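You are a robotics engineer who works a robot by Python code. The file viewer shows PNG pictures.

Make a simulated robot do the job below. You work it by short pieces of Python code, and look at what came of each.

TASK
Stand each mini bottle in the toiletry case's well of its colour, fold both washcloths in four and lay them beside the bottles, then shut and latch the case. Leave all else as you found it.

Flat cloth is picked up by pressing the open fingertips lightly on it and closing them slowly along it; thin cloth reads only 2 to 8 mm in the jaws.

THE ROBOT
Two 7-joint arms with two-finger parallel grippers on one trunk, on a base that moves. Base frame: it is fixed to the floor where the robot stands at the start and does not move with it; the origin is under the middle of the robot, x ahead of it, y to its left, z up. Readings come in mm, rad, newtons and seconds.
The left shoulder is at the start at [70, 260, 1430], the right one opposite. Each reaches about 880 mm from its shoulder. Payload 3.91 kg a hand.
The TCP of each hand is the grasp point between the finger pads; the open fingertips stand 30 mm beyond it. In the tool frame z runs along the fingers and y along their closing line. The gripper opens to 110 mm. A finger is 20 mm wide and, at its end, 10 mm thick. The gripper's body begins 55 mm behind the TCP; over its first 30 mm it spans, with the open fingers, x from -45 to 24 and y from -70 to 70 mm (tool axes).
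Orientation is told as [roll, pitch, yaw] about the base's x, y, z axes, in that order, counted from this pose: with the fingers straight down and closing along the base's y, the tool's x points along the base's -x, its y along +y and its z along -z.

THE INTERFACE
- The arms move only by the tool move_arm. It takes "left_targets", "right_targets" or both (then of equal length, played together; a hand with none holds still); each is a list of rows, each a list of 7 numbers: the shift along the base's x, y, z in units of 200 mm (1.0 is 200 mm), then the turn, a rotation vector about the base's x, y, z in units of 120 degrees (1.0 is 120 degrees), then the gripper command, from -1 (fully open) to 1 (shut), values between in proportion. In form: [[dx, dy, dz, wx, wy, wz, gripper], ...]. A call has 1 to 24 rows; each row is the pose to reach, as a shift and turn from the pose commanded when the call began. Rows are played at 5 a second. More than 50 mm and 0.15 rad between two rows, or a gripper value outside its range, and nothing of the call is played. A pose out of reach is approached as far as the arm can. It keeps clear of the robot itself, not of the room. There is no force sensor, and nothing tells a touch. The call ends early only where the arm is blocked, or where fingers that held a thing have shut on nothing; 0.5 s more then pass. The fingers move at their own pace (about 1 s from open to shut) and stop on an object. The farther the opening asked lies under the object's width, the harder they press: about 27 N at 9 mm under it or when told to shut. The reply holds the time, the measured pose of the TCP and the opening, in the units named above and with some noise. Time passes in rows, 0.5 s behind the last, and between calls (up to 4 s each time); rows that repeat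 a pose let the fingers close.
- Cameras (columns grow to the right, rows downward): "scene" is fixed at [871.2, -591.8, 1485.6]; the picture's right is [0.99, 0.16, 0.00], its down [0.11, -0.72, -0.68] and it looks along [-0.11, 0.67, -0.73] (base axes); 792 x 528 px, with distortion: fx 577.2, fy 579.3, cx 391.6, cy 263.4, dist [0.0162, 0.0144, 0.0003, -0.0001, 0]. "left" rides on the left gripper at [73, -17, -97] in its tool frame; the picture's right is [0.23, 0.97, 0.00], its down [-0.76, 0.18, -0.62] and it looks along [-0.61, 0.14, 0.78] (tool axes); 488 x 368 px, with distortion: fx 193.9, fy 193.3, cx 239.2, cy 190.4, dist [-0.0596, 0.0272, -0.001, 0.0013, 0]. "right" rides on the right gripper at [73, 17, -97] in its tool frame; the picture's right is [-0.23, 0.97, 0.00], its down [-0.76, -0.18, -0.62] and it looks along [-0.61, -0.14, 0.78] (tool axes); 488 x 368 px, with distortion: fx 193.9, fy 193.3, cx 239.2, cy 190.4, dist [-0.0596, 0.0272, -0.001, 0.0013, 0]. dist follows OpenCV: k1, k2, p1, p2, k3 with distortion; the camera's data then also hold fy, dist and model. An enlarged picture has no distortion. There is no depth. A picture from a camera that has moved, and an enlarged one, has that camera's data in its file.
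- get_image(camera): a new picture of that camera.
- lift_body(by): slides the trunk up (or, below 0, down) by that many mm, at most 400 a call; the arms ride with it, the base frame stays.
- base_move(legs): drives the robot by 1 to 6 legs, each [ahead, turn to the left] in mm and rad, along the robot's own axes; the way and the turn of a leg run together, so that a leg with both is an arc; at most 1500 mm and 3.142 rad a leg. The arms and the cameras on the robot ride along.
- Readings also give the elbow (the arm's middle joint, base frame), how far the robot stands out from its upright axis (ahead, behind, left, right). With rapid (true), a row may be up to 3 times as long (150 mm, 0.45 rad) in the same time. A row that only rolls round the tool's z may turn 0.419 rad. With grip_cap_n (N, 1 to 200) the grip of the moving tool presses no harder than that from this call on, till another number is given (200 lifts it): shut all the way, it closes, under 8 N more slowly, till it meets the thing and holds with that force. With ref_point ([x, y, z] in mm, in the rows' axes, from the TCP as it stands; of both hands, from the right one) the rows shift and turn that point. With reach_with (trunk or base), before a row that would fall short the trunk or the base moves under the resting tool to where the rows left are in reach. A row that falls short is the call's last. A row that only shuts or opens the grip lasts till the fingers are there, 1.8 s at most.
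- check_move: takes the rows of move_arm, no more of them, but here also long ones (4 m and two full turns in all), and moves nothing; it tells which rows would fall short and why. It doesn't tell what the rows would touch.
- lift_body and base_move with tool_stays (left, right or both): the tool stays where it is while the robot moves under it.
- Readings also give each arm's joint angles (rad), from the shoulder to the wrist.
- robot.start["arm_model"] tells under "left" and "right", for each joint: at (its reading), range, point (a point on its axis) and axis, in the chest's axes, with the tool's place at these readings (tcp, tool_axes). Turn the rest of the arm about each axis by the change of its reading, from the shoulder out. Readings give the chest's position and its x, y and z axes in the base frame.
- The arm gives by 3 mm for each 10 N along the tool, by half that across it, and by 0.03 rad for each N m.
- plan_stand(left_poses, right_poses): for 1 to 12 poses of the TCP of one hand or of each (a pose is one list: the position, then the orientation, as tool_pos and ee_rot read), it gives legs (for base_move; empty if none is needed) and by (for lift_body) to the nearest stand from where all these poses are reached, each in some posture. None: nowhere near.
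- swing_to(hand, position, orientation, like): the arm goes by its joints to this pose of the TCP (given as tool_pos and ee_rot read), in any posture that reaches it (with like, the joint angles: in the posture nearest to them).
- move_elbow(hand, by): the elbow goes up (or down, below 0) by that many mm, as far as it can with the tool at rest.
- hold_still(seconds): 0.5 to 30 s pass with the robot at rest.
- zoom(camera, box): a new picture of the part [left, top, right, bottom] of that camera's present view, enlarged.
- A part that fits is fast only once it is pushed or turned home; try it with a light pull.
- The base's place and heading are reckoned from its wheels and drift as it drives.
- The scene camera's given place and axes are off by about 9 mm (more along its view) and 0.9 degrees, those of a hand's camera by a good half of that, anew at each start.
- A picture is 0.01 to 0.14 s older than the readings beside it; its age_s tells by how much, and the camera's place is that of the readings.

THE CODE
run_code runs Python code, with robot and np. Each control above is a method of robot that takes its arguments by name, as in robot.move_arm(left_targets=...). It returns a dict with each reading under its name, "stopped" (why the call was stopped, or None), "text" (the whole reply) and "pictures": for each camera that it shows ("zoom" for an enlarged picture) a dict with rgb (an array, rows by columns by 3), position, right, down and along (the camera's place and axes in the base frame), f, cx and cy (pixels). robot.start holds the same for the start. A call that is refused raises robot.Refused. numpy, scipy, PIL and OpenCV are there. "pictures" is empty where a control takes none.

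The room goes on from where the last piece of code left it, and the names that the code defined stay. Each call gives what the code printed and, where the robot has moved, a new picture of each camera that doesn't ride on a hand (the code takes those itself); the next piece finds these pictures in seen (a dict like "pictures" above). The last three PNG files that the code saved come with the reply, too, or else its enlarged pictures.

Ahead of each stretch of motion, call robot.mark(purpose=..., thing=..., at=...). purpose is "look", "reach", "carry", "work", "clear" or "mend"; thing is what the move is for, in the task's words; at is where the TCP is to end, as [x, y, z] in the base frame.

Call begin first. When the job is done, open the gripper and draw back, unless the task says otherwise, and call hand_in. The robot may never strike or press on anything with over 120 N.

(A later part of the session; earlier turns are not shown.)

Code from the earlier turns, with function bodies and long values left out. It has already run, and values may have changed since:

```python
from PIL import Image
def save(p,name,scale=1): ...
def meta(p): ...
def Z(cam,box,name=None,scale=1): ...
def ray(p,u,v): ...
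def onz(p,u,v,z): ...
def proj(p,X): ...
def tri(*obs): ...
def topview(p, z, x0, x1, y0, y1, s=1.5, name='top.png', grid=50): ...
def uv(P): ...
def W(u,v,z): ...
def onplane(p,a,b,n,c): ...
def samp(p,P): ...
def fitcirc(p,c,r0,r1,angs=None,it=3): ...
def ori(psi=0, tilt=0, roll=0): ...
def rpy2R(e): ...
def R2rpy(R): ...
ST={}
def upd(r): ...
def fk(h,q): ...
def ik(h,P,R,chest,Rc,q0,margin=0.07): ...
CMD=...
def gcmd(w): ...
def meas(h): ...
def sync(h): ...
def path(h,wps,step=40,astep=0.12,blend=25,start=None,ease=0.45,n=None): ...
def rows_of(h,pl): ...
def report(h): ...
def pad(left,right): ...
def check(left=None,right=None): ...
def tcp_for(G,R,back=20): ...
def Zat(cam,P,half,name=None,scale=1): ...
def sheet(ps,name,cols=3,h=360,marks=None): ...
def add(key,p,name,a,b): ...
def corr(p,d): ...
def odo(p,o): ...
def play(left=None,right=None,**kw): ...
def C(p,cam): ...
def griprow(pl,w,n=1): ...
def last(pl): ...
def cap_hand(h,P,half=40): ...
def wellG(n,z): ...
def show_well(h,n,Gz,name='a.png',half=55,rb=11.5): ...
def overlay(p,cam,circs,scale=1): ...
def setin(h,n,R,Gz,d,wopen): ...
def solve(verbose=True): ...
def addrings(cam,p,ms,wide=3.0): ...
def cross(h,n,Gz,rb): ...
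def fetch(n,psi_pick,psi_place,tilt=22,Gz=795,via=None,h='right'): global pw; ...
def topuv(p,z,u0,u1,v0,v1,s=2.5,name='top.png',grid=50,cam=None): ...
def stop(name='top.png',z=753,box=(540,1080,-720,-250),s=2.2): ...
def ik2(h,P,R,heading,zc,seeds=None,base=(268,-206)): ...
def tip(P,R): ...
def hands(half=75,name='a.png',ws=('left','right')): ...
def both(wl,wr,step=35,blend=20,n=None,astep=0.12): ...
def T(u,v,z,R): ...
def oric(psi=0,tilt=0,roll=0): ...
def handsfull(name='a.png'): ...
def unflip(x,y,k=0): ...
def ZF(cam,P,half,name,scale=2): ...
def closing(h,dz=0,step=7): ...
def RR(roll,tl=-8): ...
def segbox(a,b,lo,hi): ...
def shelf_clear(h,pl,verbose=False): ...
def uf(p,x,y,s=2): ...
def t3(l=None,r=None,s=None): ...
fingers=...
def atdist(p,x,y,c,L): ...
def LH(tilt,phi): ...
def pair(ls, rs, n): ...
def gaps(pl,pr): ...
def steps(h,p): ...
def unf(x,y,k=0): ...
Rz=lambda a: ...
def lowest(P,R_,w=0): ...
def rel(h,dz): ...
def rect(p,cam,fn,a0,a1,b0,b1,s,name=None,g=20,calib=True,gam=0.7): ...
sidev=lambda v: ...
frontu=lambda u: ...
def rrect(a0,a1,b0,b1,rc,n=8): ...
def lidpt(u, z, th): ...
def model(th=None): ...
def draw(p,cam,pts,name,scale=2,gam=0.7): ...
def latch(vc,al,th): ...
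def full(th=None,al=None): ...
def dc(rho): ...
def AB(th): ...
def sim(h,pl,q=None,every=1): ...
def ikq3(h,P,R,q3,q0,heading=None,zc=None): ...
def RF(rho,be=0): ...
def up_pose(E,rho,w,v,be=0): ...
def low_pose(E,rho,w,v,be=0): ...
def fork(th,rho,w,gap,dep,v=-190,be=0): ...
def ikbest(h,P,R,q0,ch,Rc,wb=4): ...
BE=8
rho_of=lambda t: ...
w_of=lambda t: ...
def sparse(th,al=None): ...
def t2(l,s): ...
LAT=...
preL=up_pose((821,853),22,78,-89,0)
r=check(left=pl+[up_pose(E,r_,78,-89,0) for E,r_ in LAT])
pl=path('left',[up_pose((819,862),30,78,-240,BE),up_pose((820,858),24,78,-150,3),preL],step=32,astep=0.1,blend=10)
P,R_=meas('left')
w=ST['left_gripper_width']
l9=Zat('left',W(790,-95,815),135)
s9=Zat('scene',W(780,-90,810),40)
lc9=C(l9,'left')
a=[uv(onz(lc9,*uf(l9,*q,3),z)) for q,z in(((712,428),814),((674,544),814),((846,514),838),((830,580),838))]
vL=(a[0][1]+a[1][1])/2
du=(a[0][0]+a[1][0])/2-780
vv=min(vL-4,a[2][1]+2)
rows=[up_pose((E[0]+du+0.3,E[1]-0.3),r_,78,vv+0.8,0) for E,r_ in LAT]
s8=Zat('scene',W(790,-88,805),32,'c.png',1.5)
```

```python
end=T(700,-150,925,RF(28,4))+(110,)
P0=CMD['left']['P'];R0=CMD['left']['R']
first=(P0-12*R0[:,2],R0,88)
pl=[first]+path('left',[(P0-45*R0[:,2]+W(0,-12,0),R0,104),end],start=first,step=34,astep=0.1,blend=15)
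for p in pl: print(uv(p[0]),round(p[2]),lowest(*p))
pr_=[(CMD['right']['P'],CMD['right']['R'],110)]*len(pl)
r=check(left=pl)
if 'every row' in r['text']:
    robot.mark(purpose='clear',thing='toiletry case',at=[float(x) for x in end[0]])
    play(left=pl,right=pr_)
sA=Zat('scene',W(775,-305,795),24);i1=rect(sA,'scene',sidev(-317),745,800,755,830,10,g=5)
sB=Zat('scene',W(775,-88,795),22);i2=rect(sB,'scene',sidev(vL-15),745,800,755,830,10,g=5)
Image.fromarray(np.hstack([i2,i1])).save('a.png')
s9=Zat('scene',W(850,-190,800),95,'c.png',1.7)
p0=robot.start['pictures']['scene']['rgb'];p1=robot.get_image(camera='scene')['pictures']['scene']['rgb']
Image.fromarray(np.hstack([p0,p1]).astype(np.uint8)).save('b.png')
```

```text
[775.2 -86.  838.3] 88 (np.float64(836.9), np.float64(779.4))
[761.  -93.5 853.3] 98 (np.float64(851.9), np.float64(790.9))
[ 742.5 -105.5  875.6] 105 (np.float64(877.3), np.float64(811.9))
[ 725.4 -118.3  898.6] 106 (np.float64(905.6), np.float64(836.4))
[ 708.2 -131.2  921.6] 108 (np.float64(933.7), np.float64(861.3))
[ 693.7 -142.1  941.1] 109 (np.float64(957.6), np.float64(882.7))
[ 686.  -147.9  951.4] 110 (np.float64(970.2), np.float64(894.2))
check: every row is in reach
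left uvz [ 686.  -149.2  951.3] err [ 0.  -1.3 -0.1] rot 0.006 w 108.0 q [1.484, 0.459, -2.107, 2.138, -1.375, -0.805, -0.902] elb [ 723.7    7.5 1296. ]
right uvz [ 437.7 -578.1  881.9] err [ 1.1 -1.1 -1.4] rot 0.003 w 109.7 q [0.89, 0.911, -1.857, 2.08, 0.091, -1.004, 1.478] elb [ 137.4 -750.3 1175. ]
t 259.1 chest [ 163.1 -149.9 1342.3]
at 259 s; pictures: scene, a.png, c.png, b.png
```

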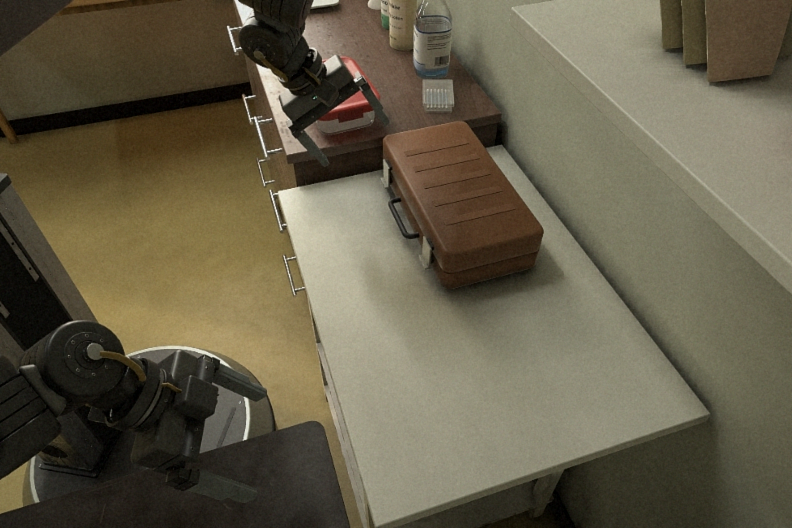

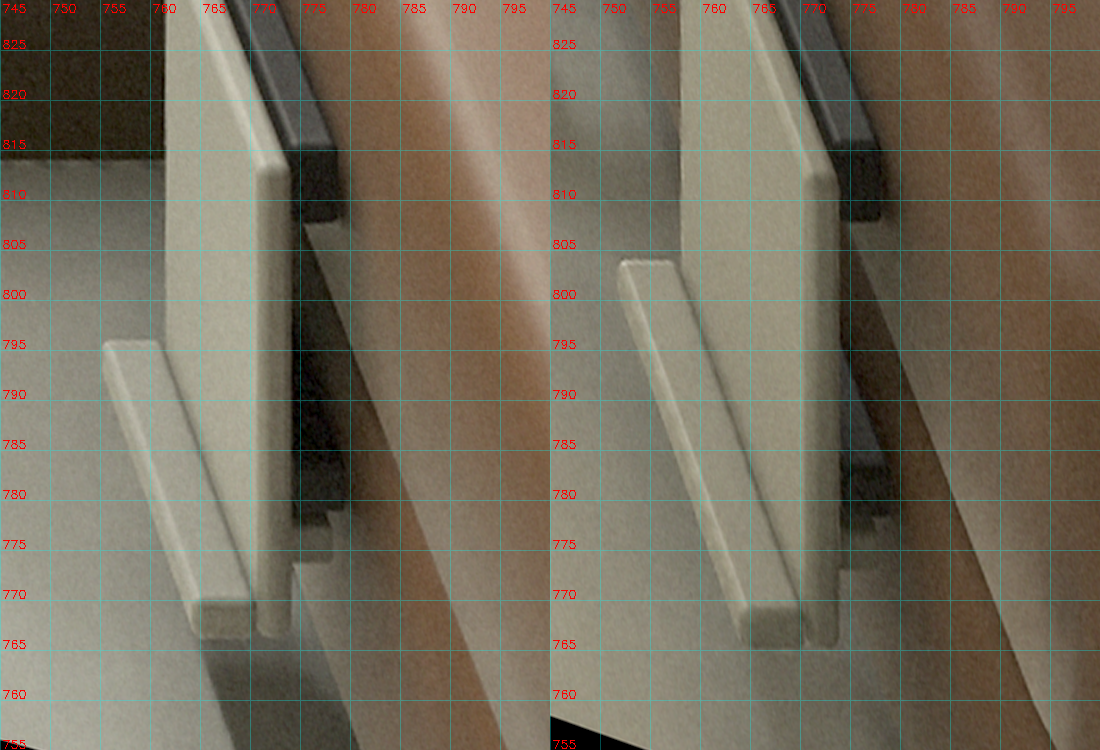

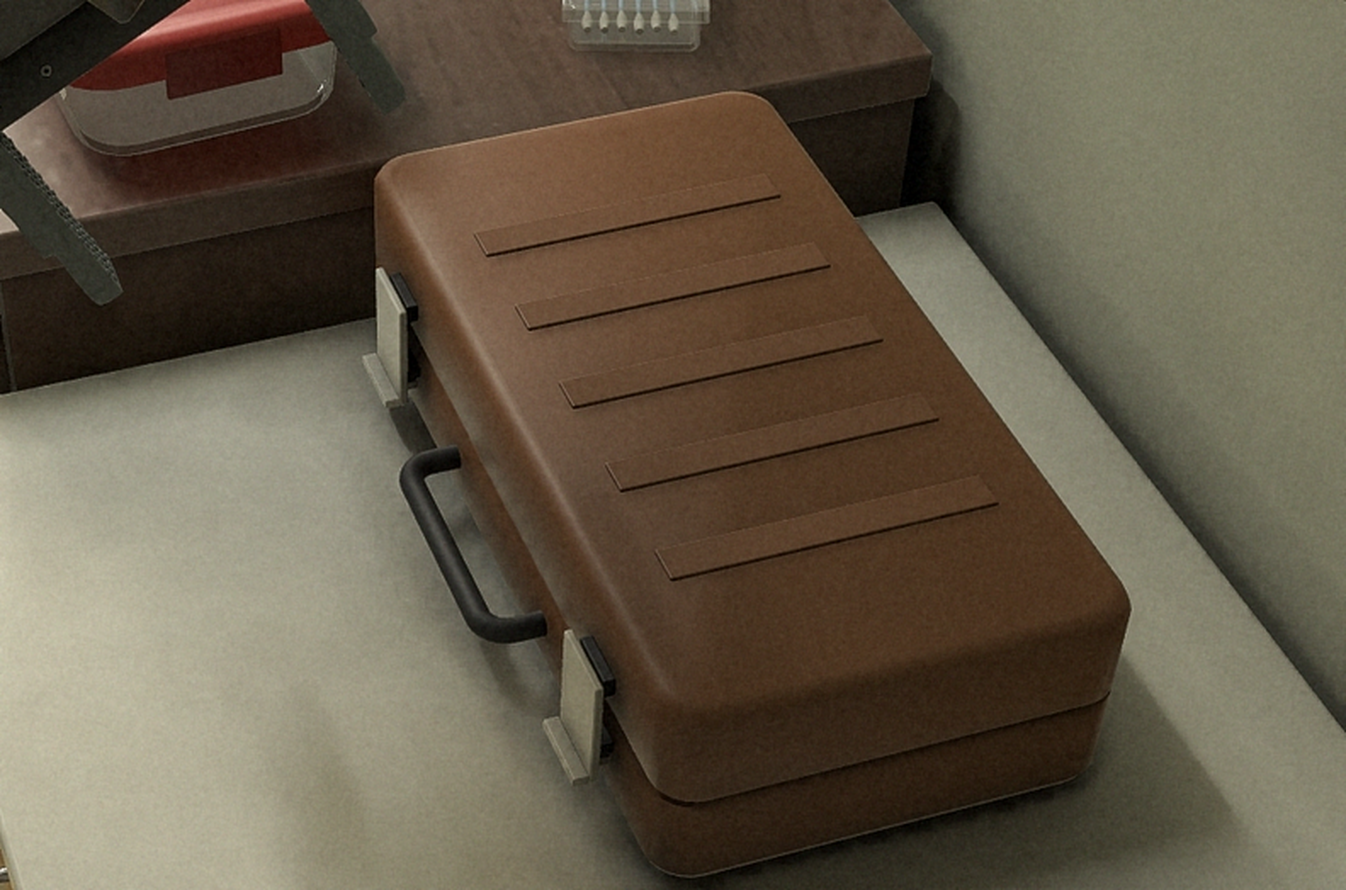

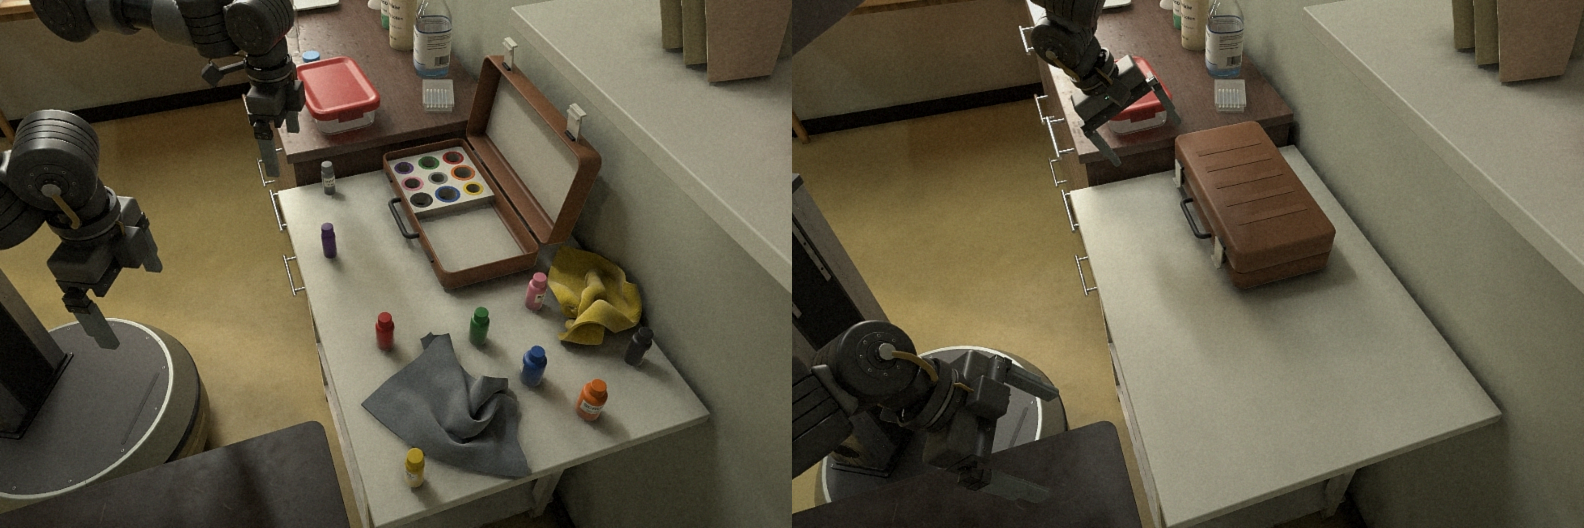

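Request:
hand_in()

```text
Handed in.
```

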